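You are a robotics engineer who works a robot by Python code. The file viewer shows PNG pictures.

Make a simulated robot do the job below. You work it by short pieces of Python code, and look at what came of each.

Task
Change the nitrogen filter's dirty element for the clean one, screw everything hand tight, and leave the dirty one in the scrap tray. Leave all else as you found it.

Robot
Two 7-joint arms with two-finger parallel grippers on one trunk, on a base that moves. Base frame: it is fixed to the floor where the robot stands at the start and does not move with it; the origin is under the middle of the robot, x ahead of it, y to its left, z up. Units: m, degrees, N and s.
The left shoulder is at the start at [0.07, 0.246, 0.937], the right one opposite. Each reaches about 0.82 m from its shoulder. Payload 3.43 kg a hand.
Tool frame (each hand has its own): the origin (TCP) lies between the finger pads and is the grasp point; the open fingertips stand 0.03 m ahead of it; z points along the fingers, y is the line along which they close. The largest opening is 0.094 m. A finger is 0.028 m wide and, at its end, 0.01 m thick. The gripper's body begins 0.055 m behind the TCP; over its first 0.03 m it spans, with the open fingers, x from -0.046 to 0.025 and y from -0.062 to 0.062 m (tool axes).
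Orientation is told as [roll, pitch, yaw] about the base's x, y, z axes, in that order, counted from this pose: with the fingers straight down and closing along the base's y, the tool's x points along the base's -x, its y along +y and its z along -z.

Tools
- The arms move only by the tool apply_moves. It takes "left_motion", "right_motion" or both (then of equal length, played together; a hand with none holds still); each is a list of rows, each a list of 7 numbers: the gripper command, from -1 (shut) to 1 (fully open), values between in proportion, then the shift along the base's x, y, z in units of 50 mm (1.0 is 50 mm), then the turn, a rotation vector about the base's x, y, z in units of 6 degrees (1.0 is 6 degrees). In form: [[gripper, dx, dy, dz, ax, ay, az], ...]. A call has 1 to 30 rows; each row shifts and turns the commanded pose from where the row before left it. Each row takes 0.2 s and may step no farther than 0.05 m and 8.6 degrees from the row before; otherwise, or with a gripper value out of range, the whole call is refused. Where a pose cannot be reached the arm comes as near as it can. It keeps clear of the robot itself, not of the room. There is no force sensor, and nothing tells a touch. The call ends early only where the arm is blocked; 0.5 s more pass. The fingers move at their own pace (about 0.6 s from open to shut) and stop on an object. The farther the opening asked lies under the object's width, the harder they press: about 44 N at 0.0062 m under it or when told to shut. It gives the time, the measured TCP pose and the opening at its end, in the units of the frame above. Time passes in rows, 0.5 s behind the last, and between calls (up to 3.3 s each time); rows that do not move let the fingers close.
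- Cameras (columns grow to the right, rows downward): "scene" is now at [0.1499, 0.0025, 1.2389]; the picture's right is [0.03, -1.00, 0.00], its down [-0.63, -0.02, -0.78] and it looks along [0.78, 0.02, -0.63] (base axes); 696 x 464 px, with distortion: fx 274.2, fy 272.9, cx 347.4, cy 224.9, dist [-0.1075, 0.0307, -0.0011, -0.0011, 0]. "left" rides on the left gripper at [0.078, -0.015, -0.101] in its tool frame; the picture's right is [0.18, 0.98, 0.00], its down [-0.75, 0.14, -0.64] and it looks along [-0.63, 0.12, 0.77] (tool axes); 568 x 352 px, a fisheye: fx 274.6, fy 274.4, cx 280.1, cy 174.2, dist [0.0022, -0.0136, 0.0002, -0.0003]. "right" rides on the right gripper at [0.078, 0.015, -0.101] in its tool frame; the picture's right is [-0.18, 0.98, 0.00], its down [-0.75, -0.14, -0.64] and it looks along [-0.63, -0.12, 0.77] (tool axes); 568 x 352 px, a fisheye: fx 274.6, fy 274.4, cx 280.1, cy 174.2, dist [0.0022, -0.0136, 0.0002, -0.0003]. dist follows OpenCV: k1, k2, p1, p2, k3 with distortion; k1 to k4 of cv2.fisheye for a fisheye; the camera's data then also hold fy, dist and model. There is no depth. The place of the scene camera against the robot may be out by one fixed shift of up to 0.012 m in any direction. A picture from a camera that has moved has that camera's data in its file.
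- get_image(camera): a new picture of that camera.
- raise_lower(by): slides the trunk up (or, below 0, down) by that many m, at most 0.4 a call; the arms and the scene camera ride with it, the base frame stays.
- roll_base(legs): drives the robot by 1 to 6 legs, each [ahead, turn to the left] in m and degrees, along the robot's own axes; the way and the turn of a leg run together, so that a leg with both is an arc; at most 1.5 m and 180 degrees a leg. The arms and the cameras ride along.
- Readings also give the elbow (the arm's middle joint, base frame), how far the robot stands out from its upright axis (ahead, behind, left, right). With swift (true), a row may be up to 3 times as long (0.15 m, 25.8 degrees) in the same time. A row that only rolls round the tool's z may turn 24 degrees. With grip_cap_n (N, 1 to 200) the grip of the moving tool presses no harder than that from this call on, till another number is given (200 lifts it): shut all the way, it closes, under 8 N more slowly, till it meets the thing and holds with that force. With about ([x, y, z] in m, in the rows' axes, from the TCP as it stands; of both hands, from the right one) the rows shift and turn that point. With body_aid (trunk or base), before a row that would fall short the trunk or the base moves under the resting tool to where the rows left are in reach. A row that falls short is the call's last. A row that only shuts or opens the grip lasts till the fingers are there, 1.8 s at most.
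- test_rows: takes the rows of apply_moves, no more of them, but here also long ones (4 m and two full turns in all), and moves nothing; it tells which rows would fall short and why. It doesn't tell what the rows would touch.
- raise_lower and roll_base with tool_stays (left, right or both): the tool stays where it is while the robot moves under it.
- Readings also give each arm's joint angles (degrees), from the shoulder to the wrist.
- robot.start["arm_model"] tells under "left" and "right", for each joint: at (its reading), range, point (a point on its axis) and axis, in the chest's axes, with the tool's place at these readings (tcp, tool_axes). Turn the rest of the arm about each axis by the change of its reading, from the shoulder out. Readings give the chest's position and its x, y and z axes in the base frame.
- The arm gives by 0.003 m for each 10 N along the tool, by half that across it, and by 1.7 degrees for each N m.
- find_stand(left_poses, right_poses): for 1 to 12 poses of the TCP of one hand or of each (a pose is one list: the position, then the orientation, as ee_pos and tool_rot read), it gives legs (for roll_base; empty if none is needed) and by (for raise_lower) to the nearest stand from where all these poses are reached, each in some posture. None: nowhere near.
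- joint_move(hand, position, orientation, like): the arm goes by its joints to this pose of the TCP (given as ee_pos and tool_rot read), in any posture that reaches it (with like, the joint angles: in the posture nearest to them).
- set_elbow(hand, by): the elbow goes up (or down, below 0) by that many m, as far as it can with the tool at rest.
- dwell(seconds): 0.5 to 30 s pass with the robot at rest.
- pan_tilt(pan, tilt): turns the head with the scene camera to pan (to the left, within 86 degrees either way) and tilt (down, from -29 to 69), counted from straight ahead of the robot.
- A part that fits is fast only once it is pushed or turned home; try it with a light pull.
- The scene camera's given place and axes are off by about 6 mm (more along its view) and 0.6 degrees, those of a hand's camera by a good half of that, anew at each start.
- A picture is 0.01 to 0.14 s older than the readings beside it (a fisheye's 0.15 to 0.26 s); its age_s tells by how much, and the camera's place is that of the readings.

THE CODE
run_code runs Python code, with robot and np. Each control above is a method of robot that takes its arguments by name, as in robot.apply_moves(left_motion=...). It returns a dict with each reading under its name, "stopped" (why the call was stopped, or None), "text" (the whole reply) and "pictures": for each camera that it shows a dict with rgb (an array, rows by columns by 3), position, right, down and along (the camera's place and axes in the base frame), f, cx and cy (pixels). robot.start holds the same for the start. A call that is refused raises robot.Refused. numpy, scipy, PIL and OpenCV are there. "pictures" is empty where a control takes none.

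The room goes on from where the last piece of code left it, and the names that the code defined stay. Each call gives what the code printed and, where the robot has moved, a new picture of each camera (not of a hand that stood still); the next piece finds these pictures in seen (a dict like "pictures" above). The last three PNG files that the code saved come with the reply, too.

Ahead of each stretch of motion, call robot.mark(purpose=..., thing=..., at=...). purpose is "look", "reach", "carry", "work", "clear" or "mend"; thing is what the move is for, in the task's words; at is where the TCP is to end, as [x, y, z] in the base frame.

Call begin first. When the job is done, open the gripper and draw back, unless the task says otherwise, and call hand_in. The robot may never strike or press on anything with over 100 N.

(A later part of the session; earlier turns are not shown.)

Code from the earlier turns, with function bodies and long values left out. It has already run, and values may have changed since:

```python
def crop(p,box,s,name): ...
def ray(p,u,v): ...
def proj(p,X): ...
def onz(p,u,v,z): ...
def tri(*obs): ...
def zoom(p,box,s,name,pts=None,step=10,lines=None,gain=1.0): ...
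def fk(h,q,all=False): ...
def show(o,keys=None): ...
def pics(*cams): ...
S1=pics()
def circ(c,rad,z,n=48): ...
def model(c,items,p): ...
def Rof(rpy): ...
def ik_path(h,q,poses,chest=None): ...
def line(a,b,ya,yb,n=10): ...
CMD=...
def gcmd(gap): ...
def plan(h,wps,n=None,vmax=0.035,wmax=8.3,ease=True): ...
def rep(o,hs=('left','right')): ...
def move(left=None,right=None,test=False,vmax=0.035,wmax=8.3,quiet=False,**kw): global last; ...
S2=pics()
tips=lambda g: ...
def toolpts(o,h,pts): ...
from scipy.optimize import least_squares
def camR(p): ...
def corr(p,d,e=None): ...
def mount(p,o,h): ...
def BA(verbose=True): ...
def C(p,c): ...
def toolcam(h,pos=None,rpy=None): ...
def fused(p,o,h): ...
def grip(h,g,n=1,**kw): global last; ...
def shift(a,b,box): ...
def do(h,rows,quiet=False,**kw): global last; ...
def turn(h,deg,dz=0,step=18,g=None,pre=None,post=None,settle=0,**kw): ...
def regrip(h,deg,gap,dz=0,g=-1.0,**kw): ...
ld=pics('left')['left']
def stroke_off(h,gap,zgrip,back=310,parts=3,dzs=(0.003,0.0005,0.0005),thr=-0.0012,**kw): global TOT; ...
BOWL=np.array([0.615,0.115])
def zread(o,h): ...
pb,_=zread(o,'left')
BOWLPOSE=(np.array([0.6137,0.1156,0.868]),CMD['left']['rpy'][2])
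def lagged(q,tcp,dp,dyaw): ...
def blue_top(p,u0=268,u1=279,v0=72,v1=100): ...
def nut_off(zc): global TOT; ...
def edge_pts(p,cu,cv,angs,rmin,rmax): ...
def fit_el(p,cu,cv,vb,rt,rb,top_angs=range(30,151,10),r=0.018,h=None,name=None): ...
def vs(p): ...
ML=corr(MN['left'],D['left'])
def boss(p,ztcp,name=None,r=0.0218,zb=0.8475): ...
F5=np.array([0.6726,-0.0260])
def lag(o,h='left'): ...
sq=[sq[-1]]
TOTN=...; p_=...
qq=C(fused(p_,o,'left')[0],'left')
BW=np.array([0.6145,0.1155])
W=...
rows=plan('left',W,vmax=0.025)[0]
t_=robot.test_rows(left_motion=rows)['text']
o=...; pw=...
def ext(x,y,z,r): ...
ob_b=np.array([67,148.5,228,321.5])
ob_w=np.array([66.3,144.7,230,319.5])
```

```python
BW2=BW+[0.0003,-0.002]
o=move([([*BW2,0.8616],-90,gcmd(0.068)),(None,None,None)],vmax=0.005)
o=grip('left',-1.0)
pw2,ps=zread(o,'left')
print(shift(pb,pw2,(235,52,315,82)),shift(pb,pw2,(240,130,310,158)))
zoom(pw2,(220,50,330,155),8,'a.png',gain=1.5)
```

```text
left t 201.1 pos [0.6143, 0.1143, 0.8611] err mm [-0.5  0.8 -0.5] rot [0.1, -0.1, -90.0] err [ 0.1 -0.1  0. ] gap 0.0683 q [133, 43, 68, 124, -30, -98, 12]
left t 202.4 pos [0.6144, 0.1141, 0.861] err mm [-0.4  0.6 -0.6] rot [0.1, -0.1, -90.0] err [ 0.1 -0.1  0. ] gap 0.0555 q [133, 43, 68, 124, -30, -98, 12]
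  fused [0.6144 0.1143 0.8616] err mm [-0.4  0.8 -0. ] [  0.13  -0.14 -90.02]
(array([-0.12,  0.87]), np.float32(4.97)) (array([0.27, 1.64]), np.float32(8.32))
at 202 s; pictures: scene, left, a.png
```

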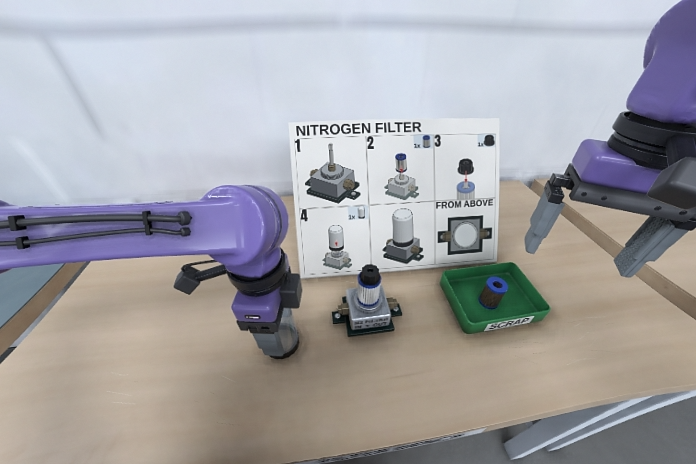

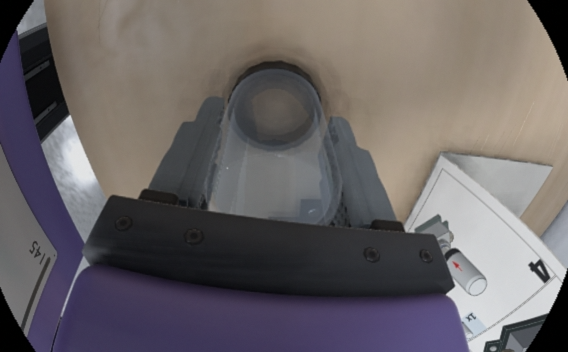

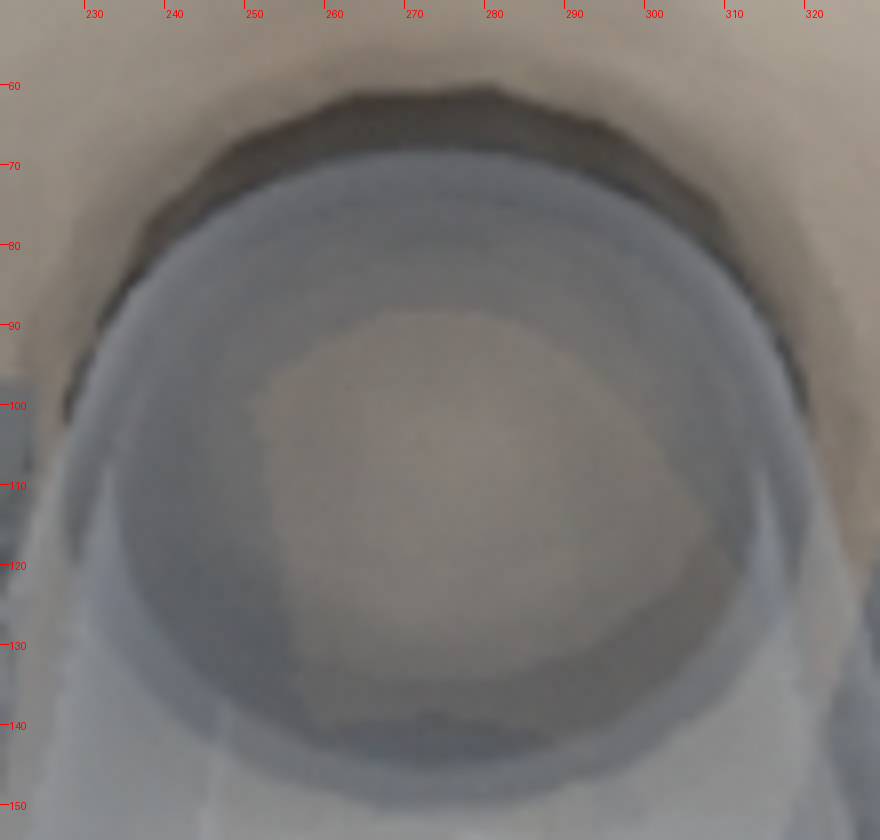

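```python
FB=np.array([0.6728,-0.0261])
robot.mark(purpose='carry',thing='nitrogen filter bowl',at=[*FB,0.911])
W=[([*BW2,0.88],-86,None),([0.618,0.108,0.96],-50,None),([0.635,0.065,1.0],-20,None),([0.669,-0.018,1.003],22,None),([*FB,0.997],38,None),([*FB,0.992],40,None),(None,None,None)]
rows=plan('left',W,vmax=0.025)[0];t_=robot.test_rows(left_motion=rows)['text'];print(len(rows),t_)
if 'every' in t_:
    o=move(W,vmax=0.025)
    px,ps=zread(o,'left');qq=C(fused(px,o,'left')[0],'left')
    print(shift(pw2,px,(240,130,310,158)))
    zoom(px,(205,5,345,170),6,'a.png',gain=1.4,lines=[proj(ML,circ([0,0],0.013,ps[2]-0.916)),proj(ML,circ([0,0],0.018,ps[2]-0.8985))])
```

```text
20 every row is in reach
left t 206.7 pos [0.6716, -0.0251, 0.9917] err mm [-1.2  1.  -0.3] rot [0.3, -0.1, 39.8] err [ 0.3 -0.1 -0.2] gap 0.0555 q [159, -2, 46, 81, 16, -100, 117]
  fused [ 0.6721 -0.0243  0.9919] err mm [-0.7  1.8 -0.1] [ 0.32 -0.12 39.89]
(array([-0.24, -0.07]), np.float32(16.5))
at 207 s; pictures: scene, left, a.png
```

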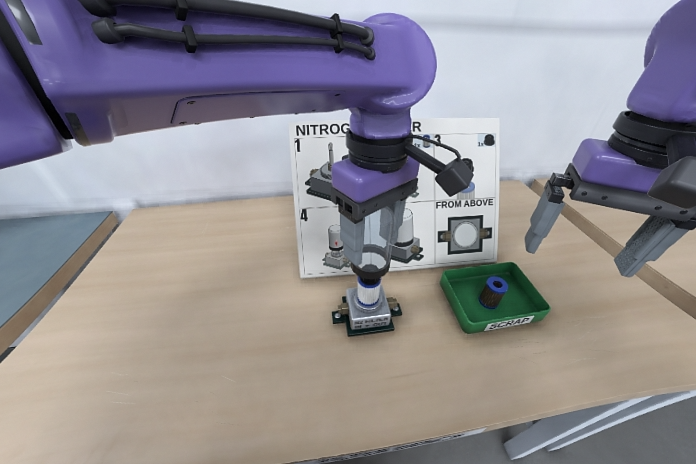

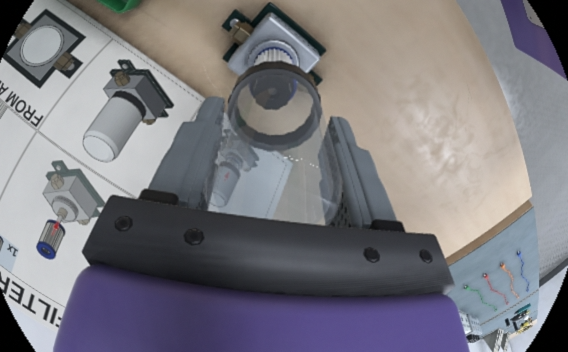

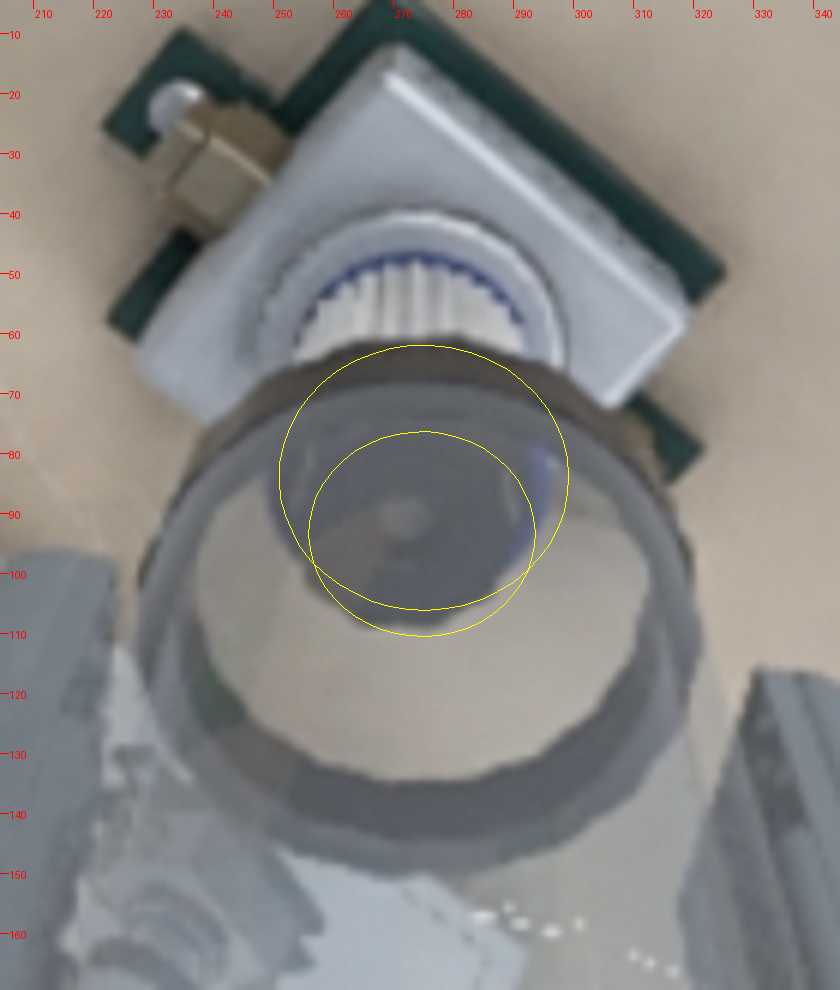

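```python
FB=np.array([0.6732,-0.0273])
o=move([([*FB,0.982],40,None),([*FB,0.928],40,None),([*FB,0.92],40,None),([*FB,0.9185],40,None),(None,None,None)],vmax=0.014)
px,ps=zread(o,'left')
def axis_overlay(p,z,name): zoom(p,(205,25,345,205),5.5,name,gain=1.4,lines=[proj(ML,circ([0,0],0.013,z-0.916)),proj(ML,circ([0,0],0.018,z-0.8985))])
axis_overlay(px,ps[2],'a.png');axis_overlay(ld,0.9078,'b.png')
```

```text
left t 208.5 pos [0.6716, -0.0276, 0.919] err mm [-1.6 -0.3  0.5] rot [0.3, -0.1, 39.8] err [ 0.3 -0.1 -0.2] gap 0.0555 q [156, -3, 45, 90, 8, -84, 113]
  fused [ 0.6719 -0.0269  0.9183] err mm [-1.3  0.4 -0.2] [ 0.34 -0.12 39.89]
at 209 s; pictures: scene, left, a.png, b.png
```

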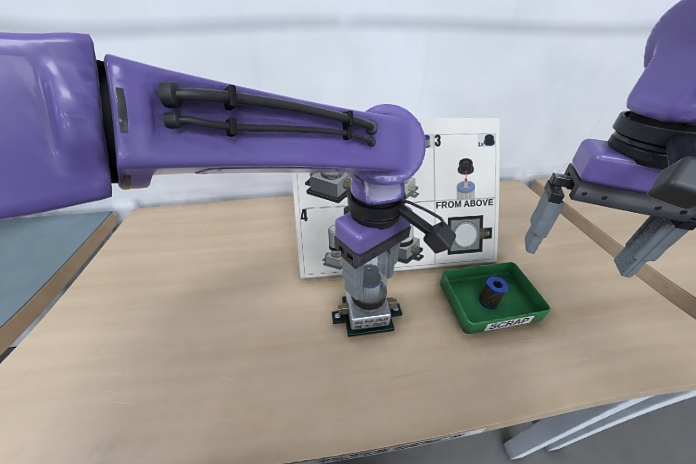

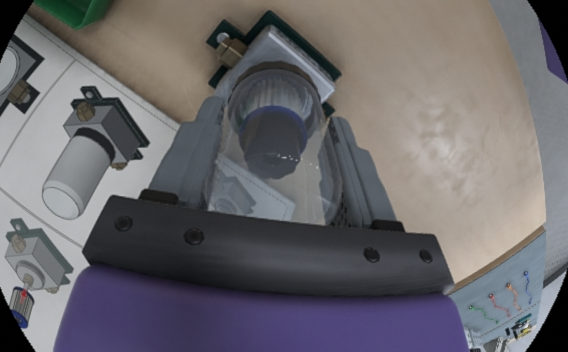

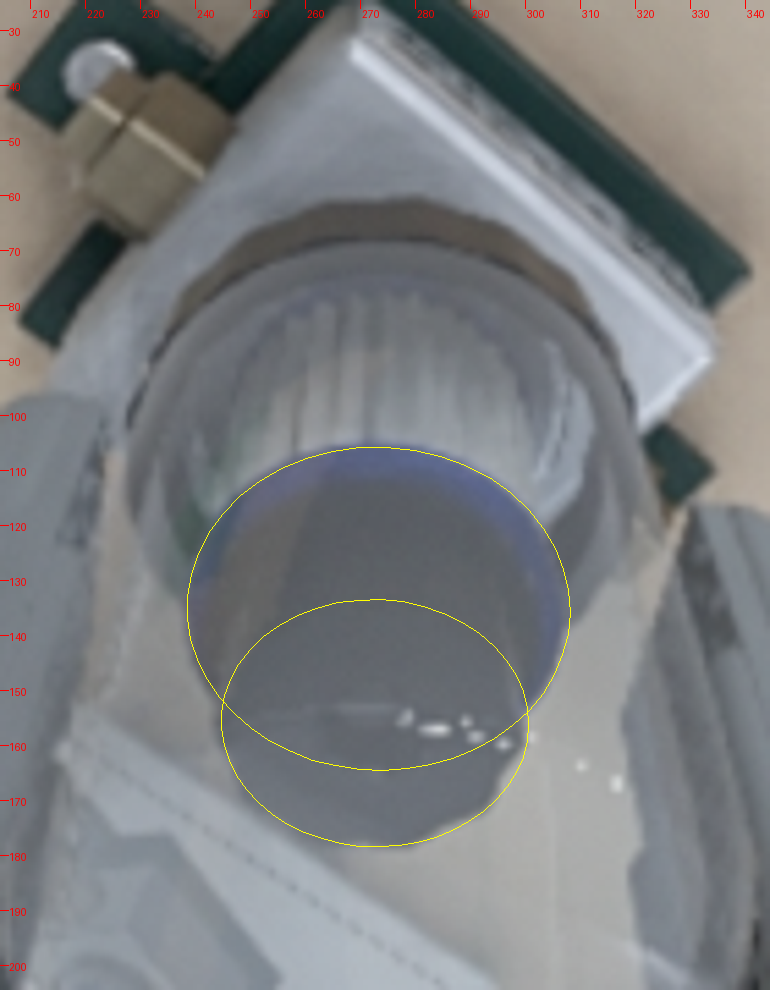

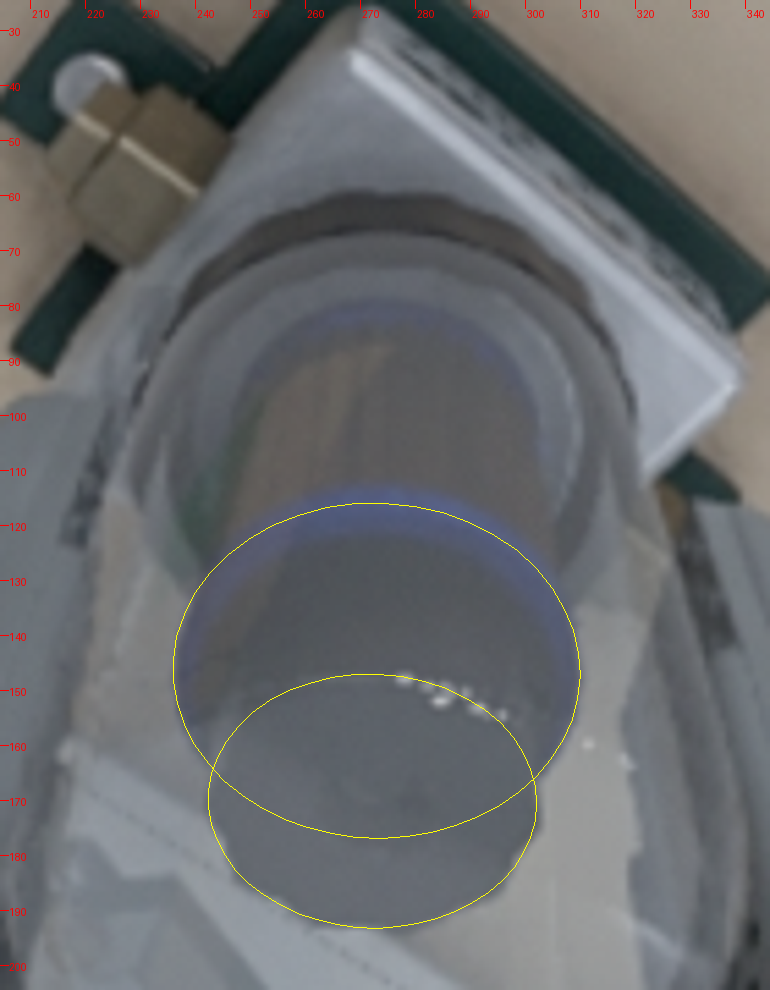

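```python
robot.mark(purpose='work',thing='nitrogen filter bowl',at=[*FB,0.903])
o=move([([*FB,0.9105],40,None),(None,None,None)],vmax=0.003)
px,ps=zread(o,'left')
if ps[2]<0.9118:
    o=move([([*FB,0.9065],40,None),(None,None,None)],vmax=0.003)
    px,ps=zread(o,'left')
axis_overlay(px,ps[2],'a.png')
```

```text
left t 209.5 pos [0.6714, -0.0278, 0.9094] err mm [-1.8 -0.5 -1.1] rot [0.4, -0.1, 39.9] err [ 0.4 -0.1 -0.1] gap 0.0555 q [155, -3, 45, 91, 8, -83, 112]
  fused [ 0.6715 -0.0259  0.91  ] err mm [-1.7  1.4 -0.5] [ 0.37 -0.13 39.97]
left t 210.3 pos [0.6728, -0.0263, 0.9078] err mm [-0.4  1.   1.3] rot [0.2, -0.1, 40.0] err [ 0.2 -0.1  0. ] gap 0.0555 q [155, -3, 44, 92, 8, -82, 112]
  fused [ 0.6725 -0.0257  0.9075] err mm [-0.7  1.6  1. ] [ 0.17 -0.05 39.97]
at 210 s; pictures: scene, left, a.png
```

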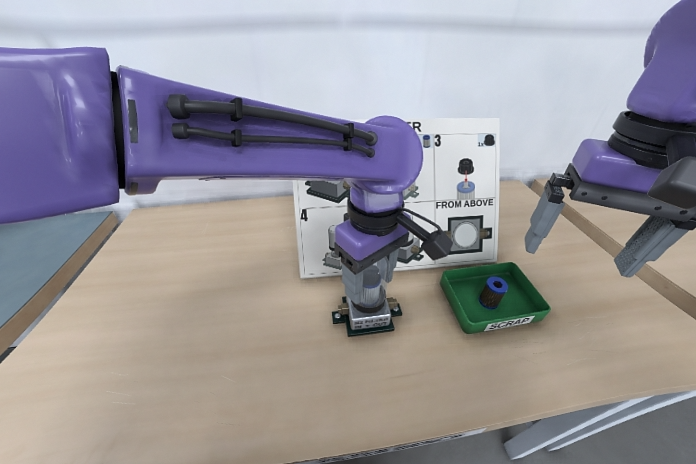

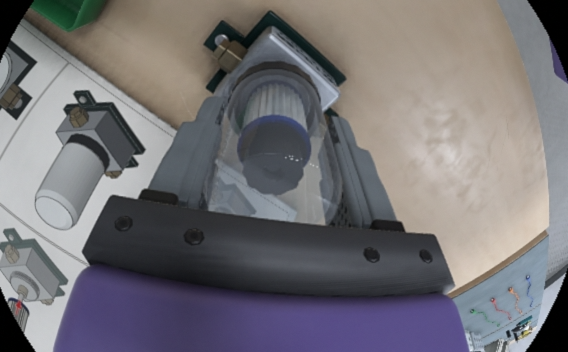

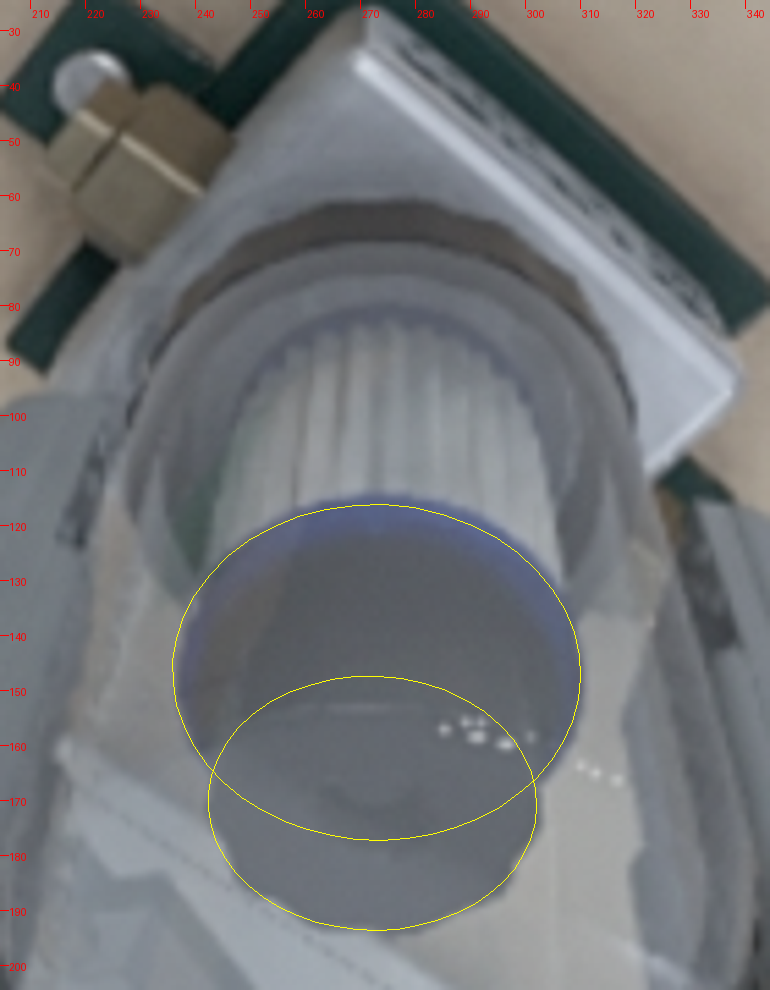

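```python
FC=np.array([0.6727,-0.0263])
o=move([([*FC,0.9055],32,None)],quiet=True)
o=turn('left',-151);p1_,ps=zread(o,'left')
o=turn('left',-151,dz=-0.0008,settle=1);TOTB=310
p_,ps=zread(o,'left');z0=ps[2]
o=move([([*FC,0.9095],None,None),(None,None,None)],vmax=0.005)
p2_,ps=zread(o,'left');print('rise',ps[2]-z0,shift(p_,p2_,(235,105,310,200)))
zoom(np.hstack([q['rgb'][30:220,205:345] for q in (px,p1_,p_,p2_)]),(0,0,560,190),3,'a.png',gain=1.4,step=1000)
```

```text
left t 213.5 pos [0.6715, -0.0278, 0.9065] err mm [-1.2 -1.5  1. ] rot [0.1, -0.1, -118.6] err [ 0.1 -0.1  0.4] gap 0.0555 q [122, 15, 81, 92, -24, -108, -10]
  fused [ 0.6722 -0.0268  0.9069] err mm [-0.5 -0.5  1.4] [ 1.7000e-01 -6.0000e-02 -1.1858e+02]
left t 215.9 pos [0.6724, -0.0268, 0.9064] err mm [-0.3 -0.5  1.7] rot [0.2, 0.1, 90.0] err [0.2 0.1 0. ] gap 0.0555 q [97, 13, 108, 92, -28, -140, -134]
  fused [ 0.672  -0.0256  0.9065] err mm [-0.7  0.7  1.8] [1.900e-01 1.000e-02 9.006e+01]
left t 216.5 pos [0.6724, -0.0268, 0.9065] err mm [-0.3 -0.5 -3. ] rot [0.2, 0.1, 89.9] err [ 0.2  0.1 -0.1] gap 0.0555 q [97, 13, 108, 92, -28, -140, -134]
  fused [ 0.672  -0.0256  0.9066] err mm [-0.7  0.7 -2.9] [2.000e-01 1.000e-02 8.996e+01]
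rise 5.4786570926612654e-05 (array([0.13, 0.11]), np.float32(2.46))
at 216 s; pictures: scene, left, a.png
```

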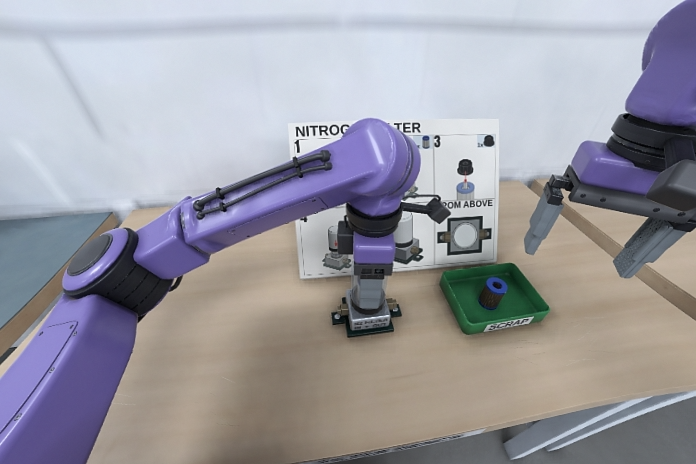

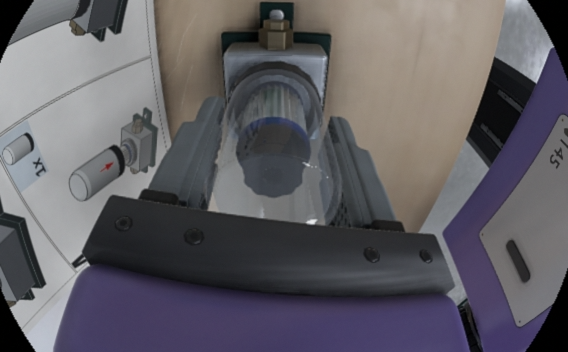

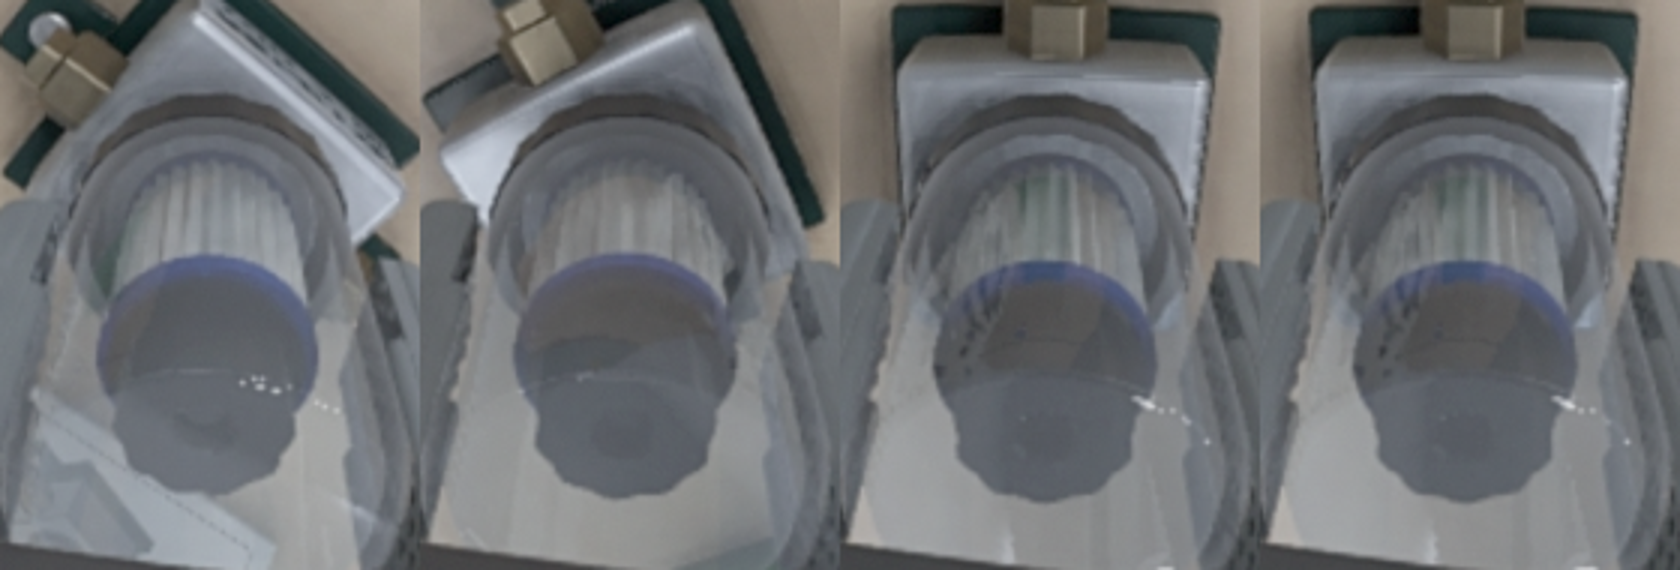

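```python
sq=[]
for k in range(2):
    o=regrip('left',310,0.068,dz=0.908-0.0016*k-CMD['left']['p'][2])
    if o['stopped']: break
    sq.append(pics('left')['left'])
    o=turn('left',-310,dz=-0.0014);TOTB+=310
    p_,ps=zread(o,'left');sq.append(p_);print(TOTB,'lag',round(lag(o),2))
    if lag(o)>0.5 or o['stopped']: break
zoom(np.hstack([q['rgb'][30:220,205:345] for q in sq]),(0,0,140*len(sq),190),3,'a.png',gain=1.4,step=1000)
```

```text
left t 221.2 pos [0.6719, -0.0267, 0.9075] err mm [-0.8 -0.4 -0.5] rot [0.2, -0.2, 40.1] err [ 0.2 -0.2  0.1] gap 0.0546 q [159, -6, 41, 92, 13, -81, 107]
left t 225.5 pos [0.6725, -0.0255, 0.9054] err mm [-0.2  0.8 -1.2] rot [0.2, -0.2, 90.0] err [ 0.2 -0.2  0. ] gap 0.0546 q [97, 12, 108, 92, -27, -142, -133]
  fused [ 0.6726 -0.0252  0.9057] err mm [-0.1  1.1 -0.9] [ 0.15 -0.16 90.09]
620 lag 0.0
left t 230.2 pos [0.6727, -0.0276, 0.9067] err mm [ 0.  -1.3  0.3] rot [0.0, 0.1, 40.1] err [0.  0.1 0.1] gap 0.0554 q [158, -6, 41, 92, 13, -81, 107]
left t 234.5 pos [0.6731, -0.0263, 0.9055] err mm [0.4 0.  0.5] rot [0.2, 0.0, 90.4] err [0.2 0.  0.4] gap 0.0554 q [97, 13, 108, 92, -28, -141, -133]
  fused [ 0.6723 -0.0254  0.9049] err mm [-0.4  0.9 -0.1] [ 0.14  0.   90.43]
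930 lag 0.4
at 234 s; pictures: scene, a.png
```

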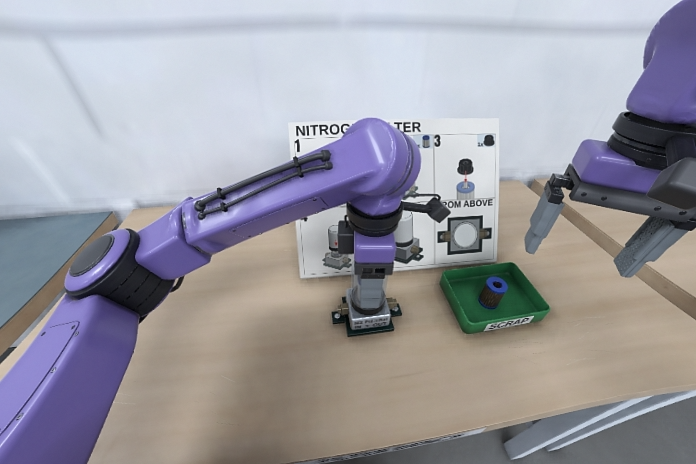

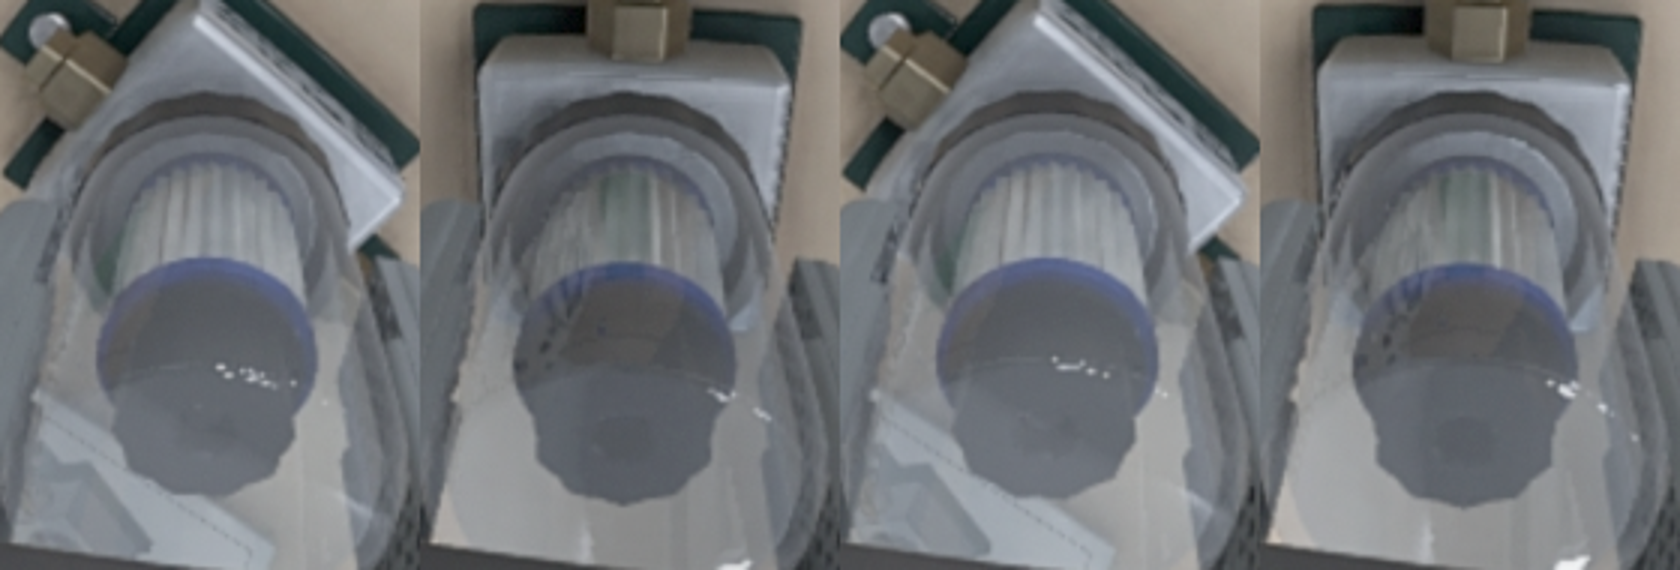

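```python
o=regrip('left',230,0.068,dz=0.9052-CMD['left']['p'][2]);base=lag(o)
sq=[pics('left')['left']]
step=24;first=True
while CMD['left']['rpy'][2]>-275 and not o['stopped']:
    o=turn('left',-step,dz=-0.0007 if first else 0,quiet=True);first=False;TOTB+=step;L_=lag(o)-base
    print(TOTB,'lag',round(L_,2),o['left_finger_gap'],o['left_ee_pos'][2])
    if L_>0.95: break
    step=30 if L_<0.3 else (16 if L_<0.6 else 8)
sq.append(pics('left')['left'])
zoom(np.hstack([q['rgb'][30:220,205:345] for q in sq]),(0,0,140*len(sq),190),5,'a.png',gain=1.4,step=1000)
```

```text
left t 238.6 pos [0.6727, -0.0258, 0.9056] err mm [0.  0.5 0.4] rot [0.0, -0.1, -39.8] err [ 0.  -0.1  0.2] gap 0.0549 q [146, 5, 55, 92, -6, -87, 44]
954 lag 0.1 0.0549 0.905
984 lag 0.3 0.0549 0.9048
1000 lag 0.1 0.0549 0.9042
1030 lag -0.1 0.0549 0.9041
1060 lag 0.6 0.0549 0.9049
1068 lag 0.4 0.0545 0.9048
1084 lag 1.7 0.0546 0.9057
at 245 s; pictures: scene, left, a.png
```

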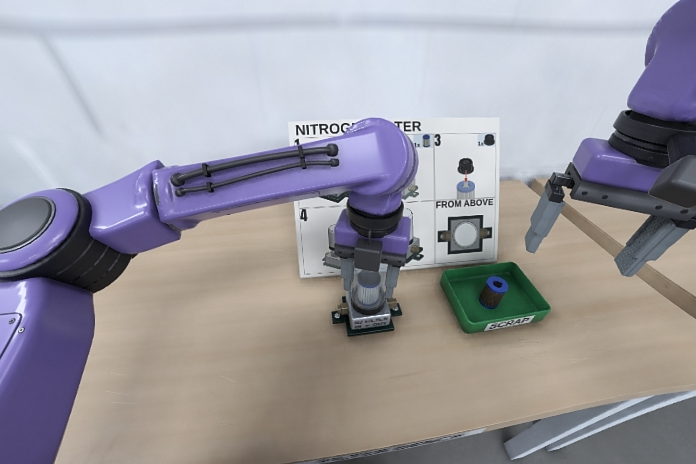

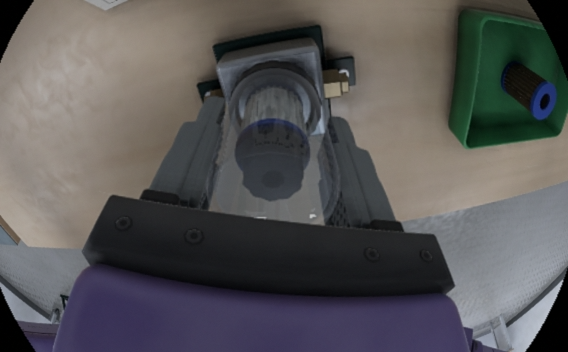

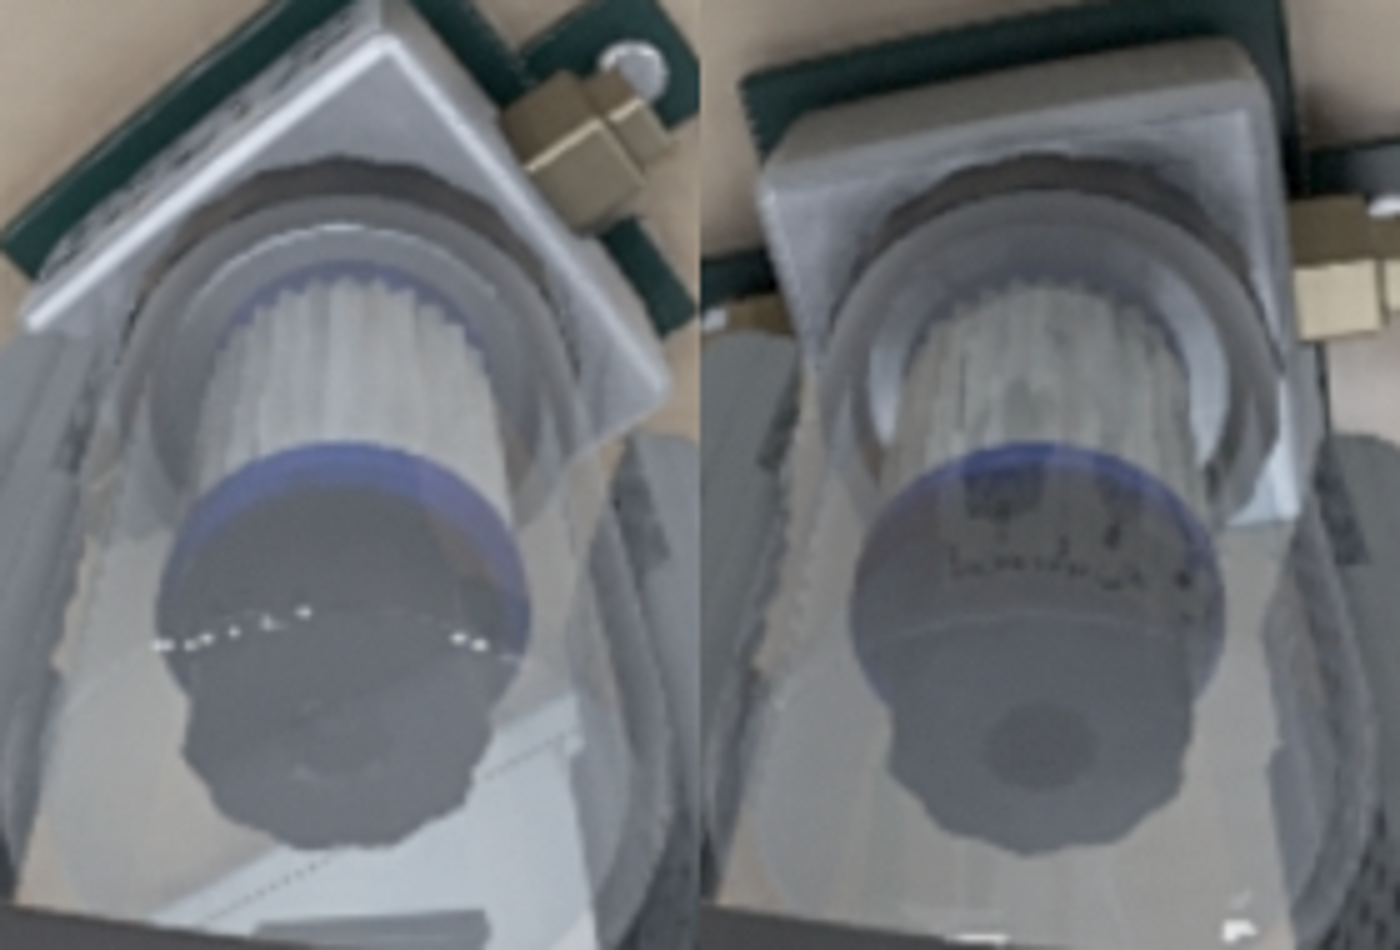

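```python
robot.mark(purpose='clear',thing='nitrogen filter bowl',at=[0.58,0.17,1.03])
o=grip('left',gcmd(0.08))
y0=CMD['left']['rpy'][2]
W=[([*FC,0.975],y0,1.0),([0.655,0.015,1.01],y0+15,None),([0.58,0.17,1.03],y0+60,None),(None,None,None)]
rows=plan('left',W,vmax=0.03)[0];t_=robot.test_rows(left_motion=rows)['text'];print(len(rows),t_)
if 'every' in t_: o=move(W,vmax=0.03)
S9=pics()
zoom(np.hstack([S1['scene']['rgb'][245:340,325:410],S9['scene']['rgb'][245:340,325:410]]),(0,0,170,95),9,'a.png',step=1000)
zoom(np.vstack([S2['right']['rgb'][0:70,420:560],S9['right']['rgb'][0:70,420:560]]),(0,0,140,140),8,'b.png',step=1000,gain=1.3)
zoom(np.hstack([S1['scene']['rgb'][215:345,430:600],S9['scene']['rgb'][215:345,430:600]]),(0,0,340,130),5,'c.png',step=1000)
```

```text
left t 245.9 pos [0.6725, -0.0264, 0.9046] err mm [-0.2 -0.1  0.1] rot [-0.2, -0.1, 166.0] err [-0.2 -0.1  0. ] gap 0.0807 q [112, 15, 91, 92, -28, -119, -75]
12 every row is in reach
left t 248.8 pos [0.5806, 0.172, 1.0269] err mm [ 0.6  2.  -3.1] rot [0.2, -0.2, -134.1] err [ 0.2 -0.2 -0.1] gap 0.0941 q [154, 50, 71, 113, 5, -129, -25]
at 249 s; pictures: scene, left, a.png, b.png, c.png
```

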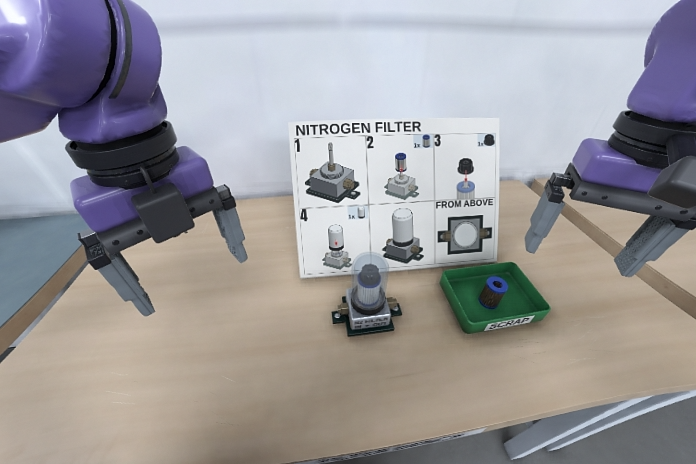

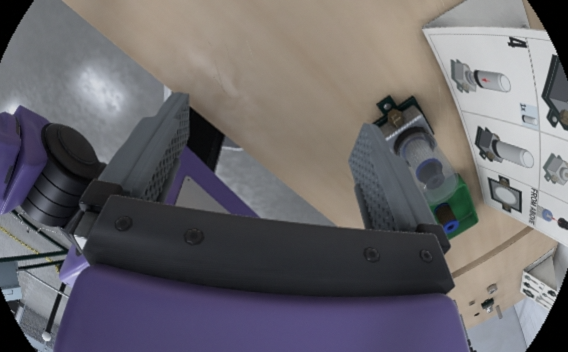

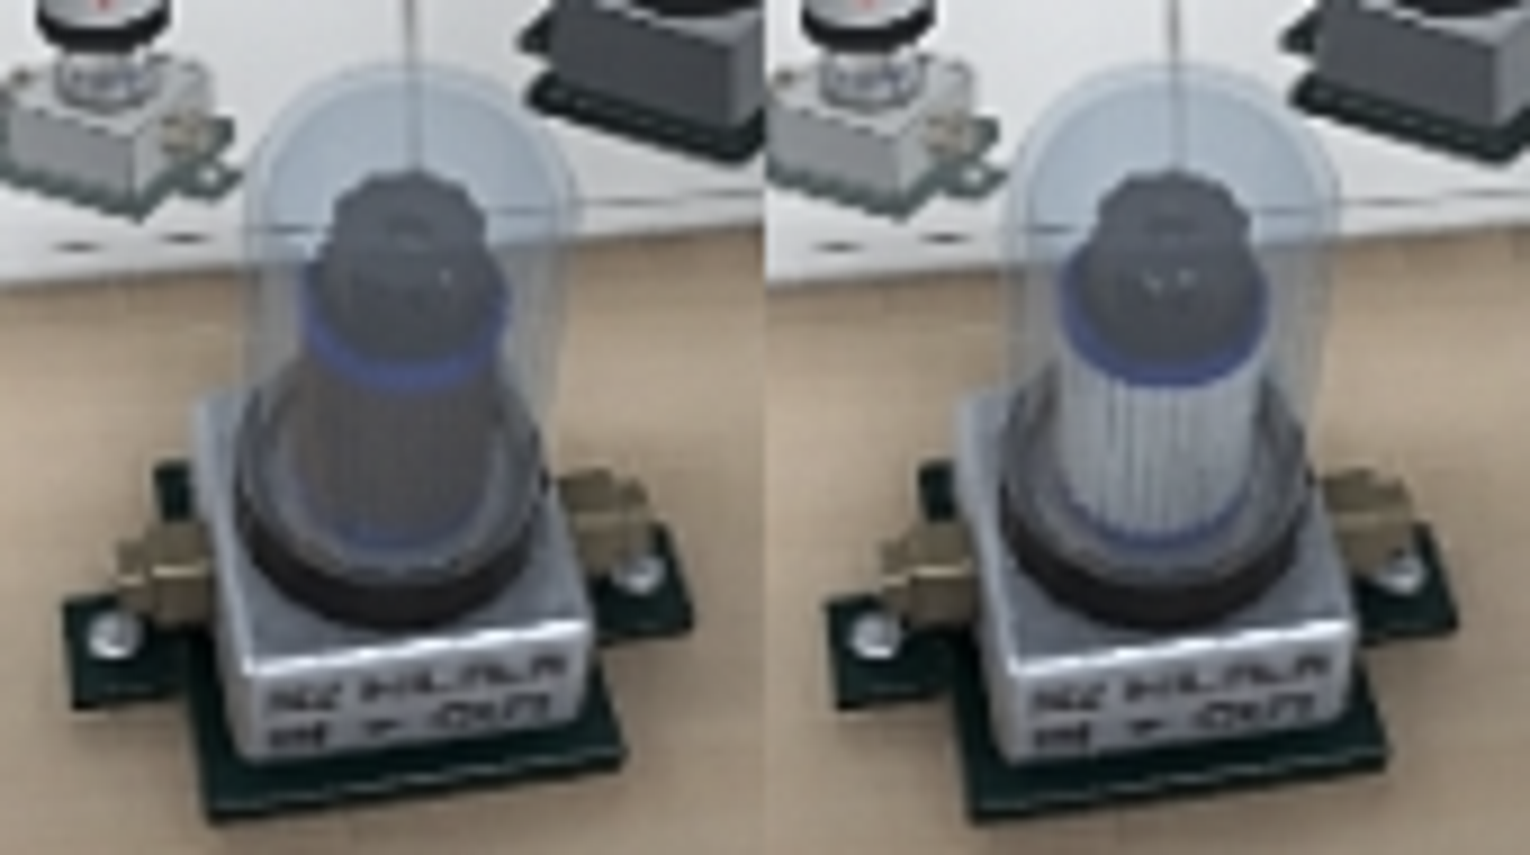

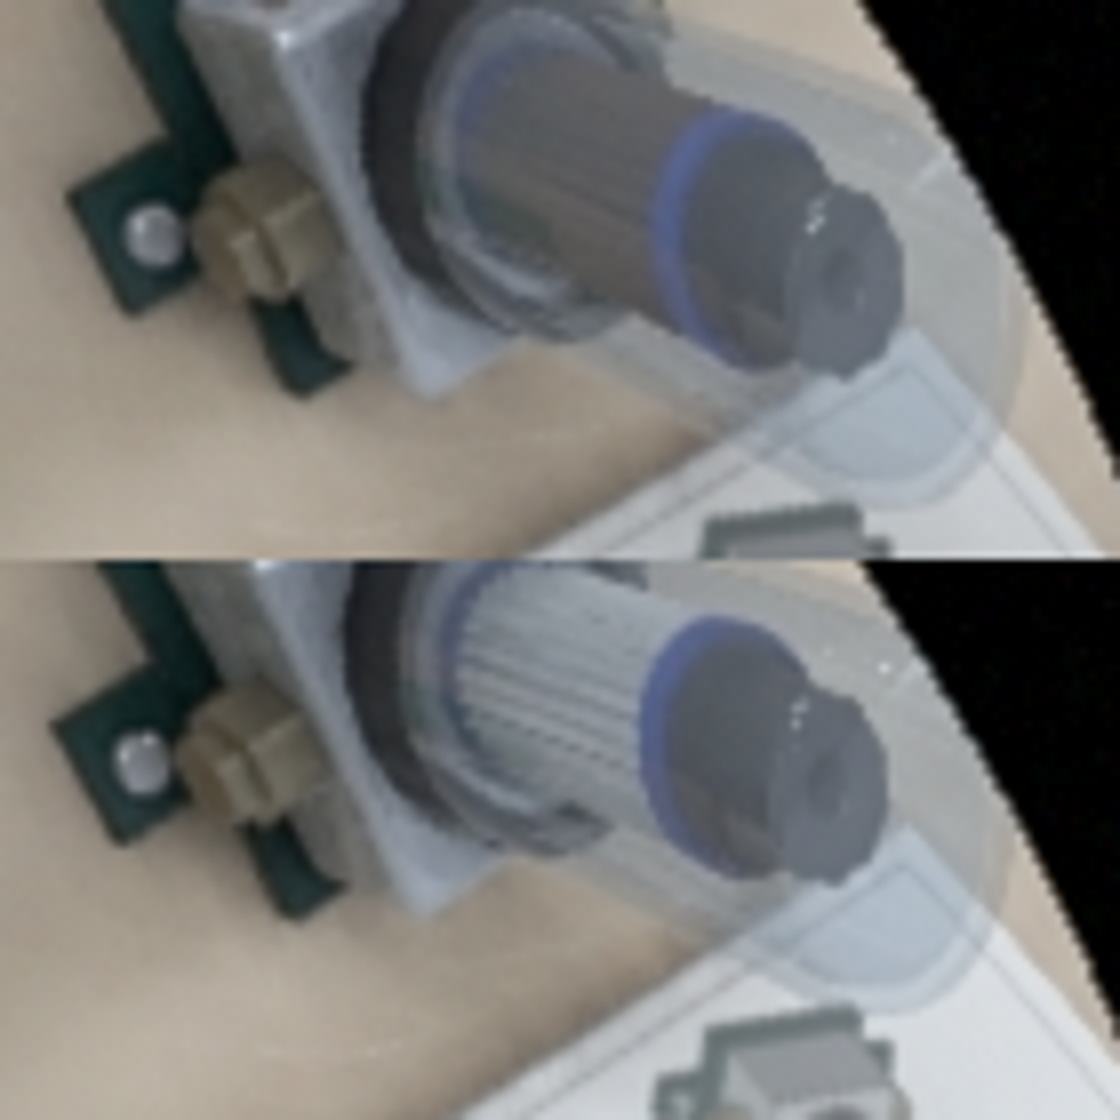

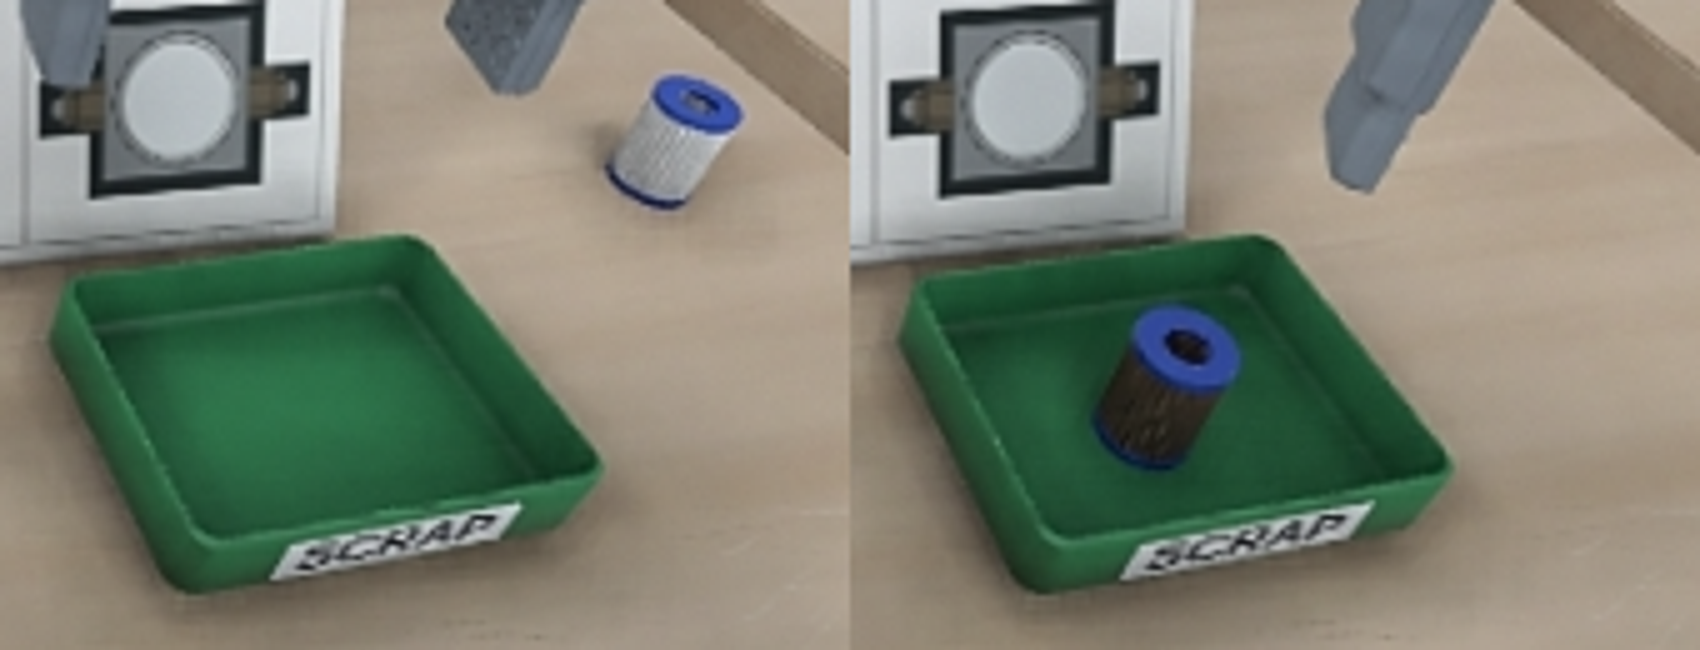

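Request:
hand_in()

```text
Handed in.
```

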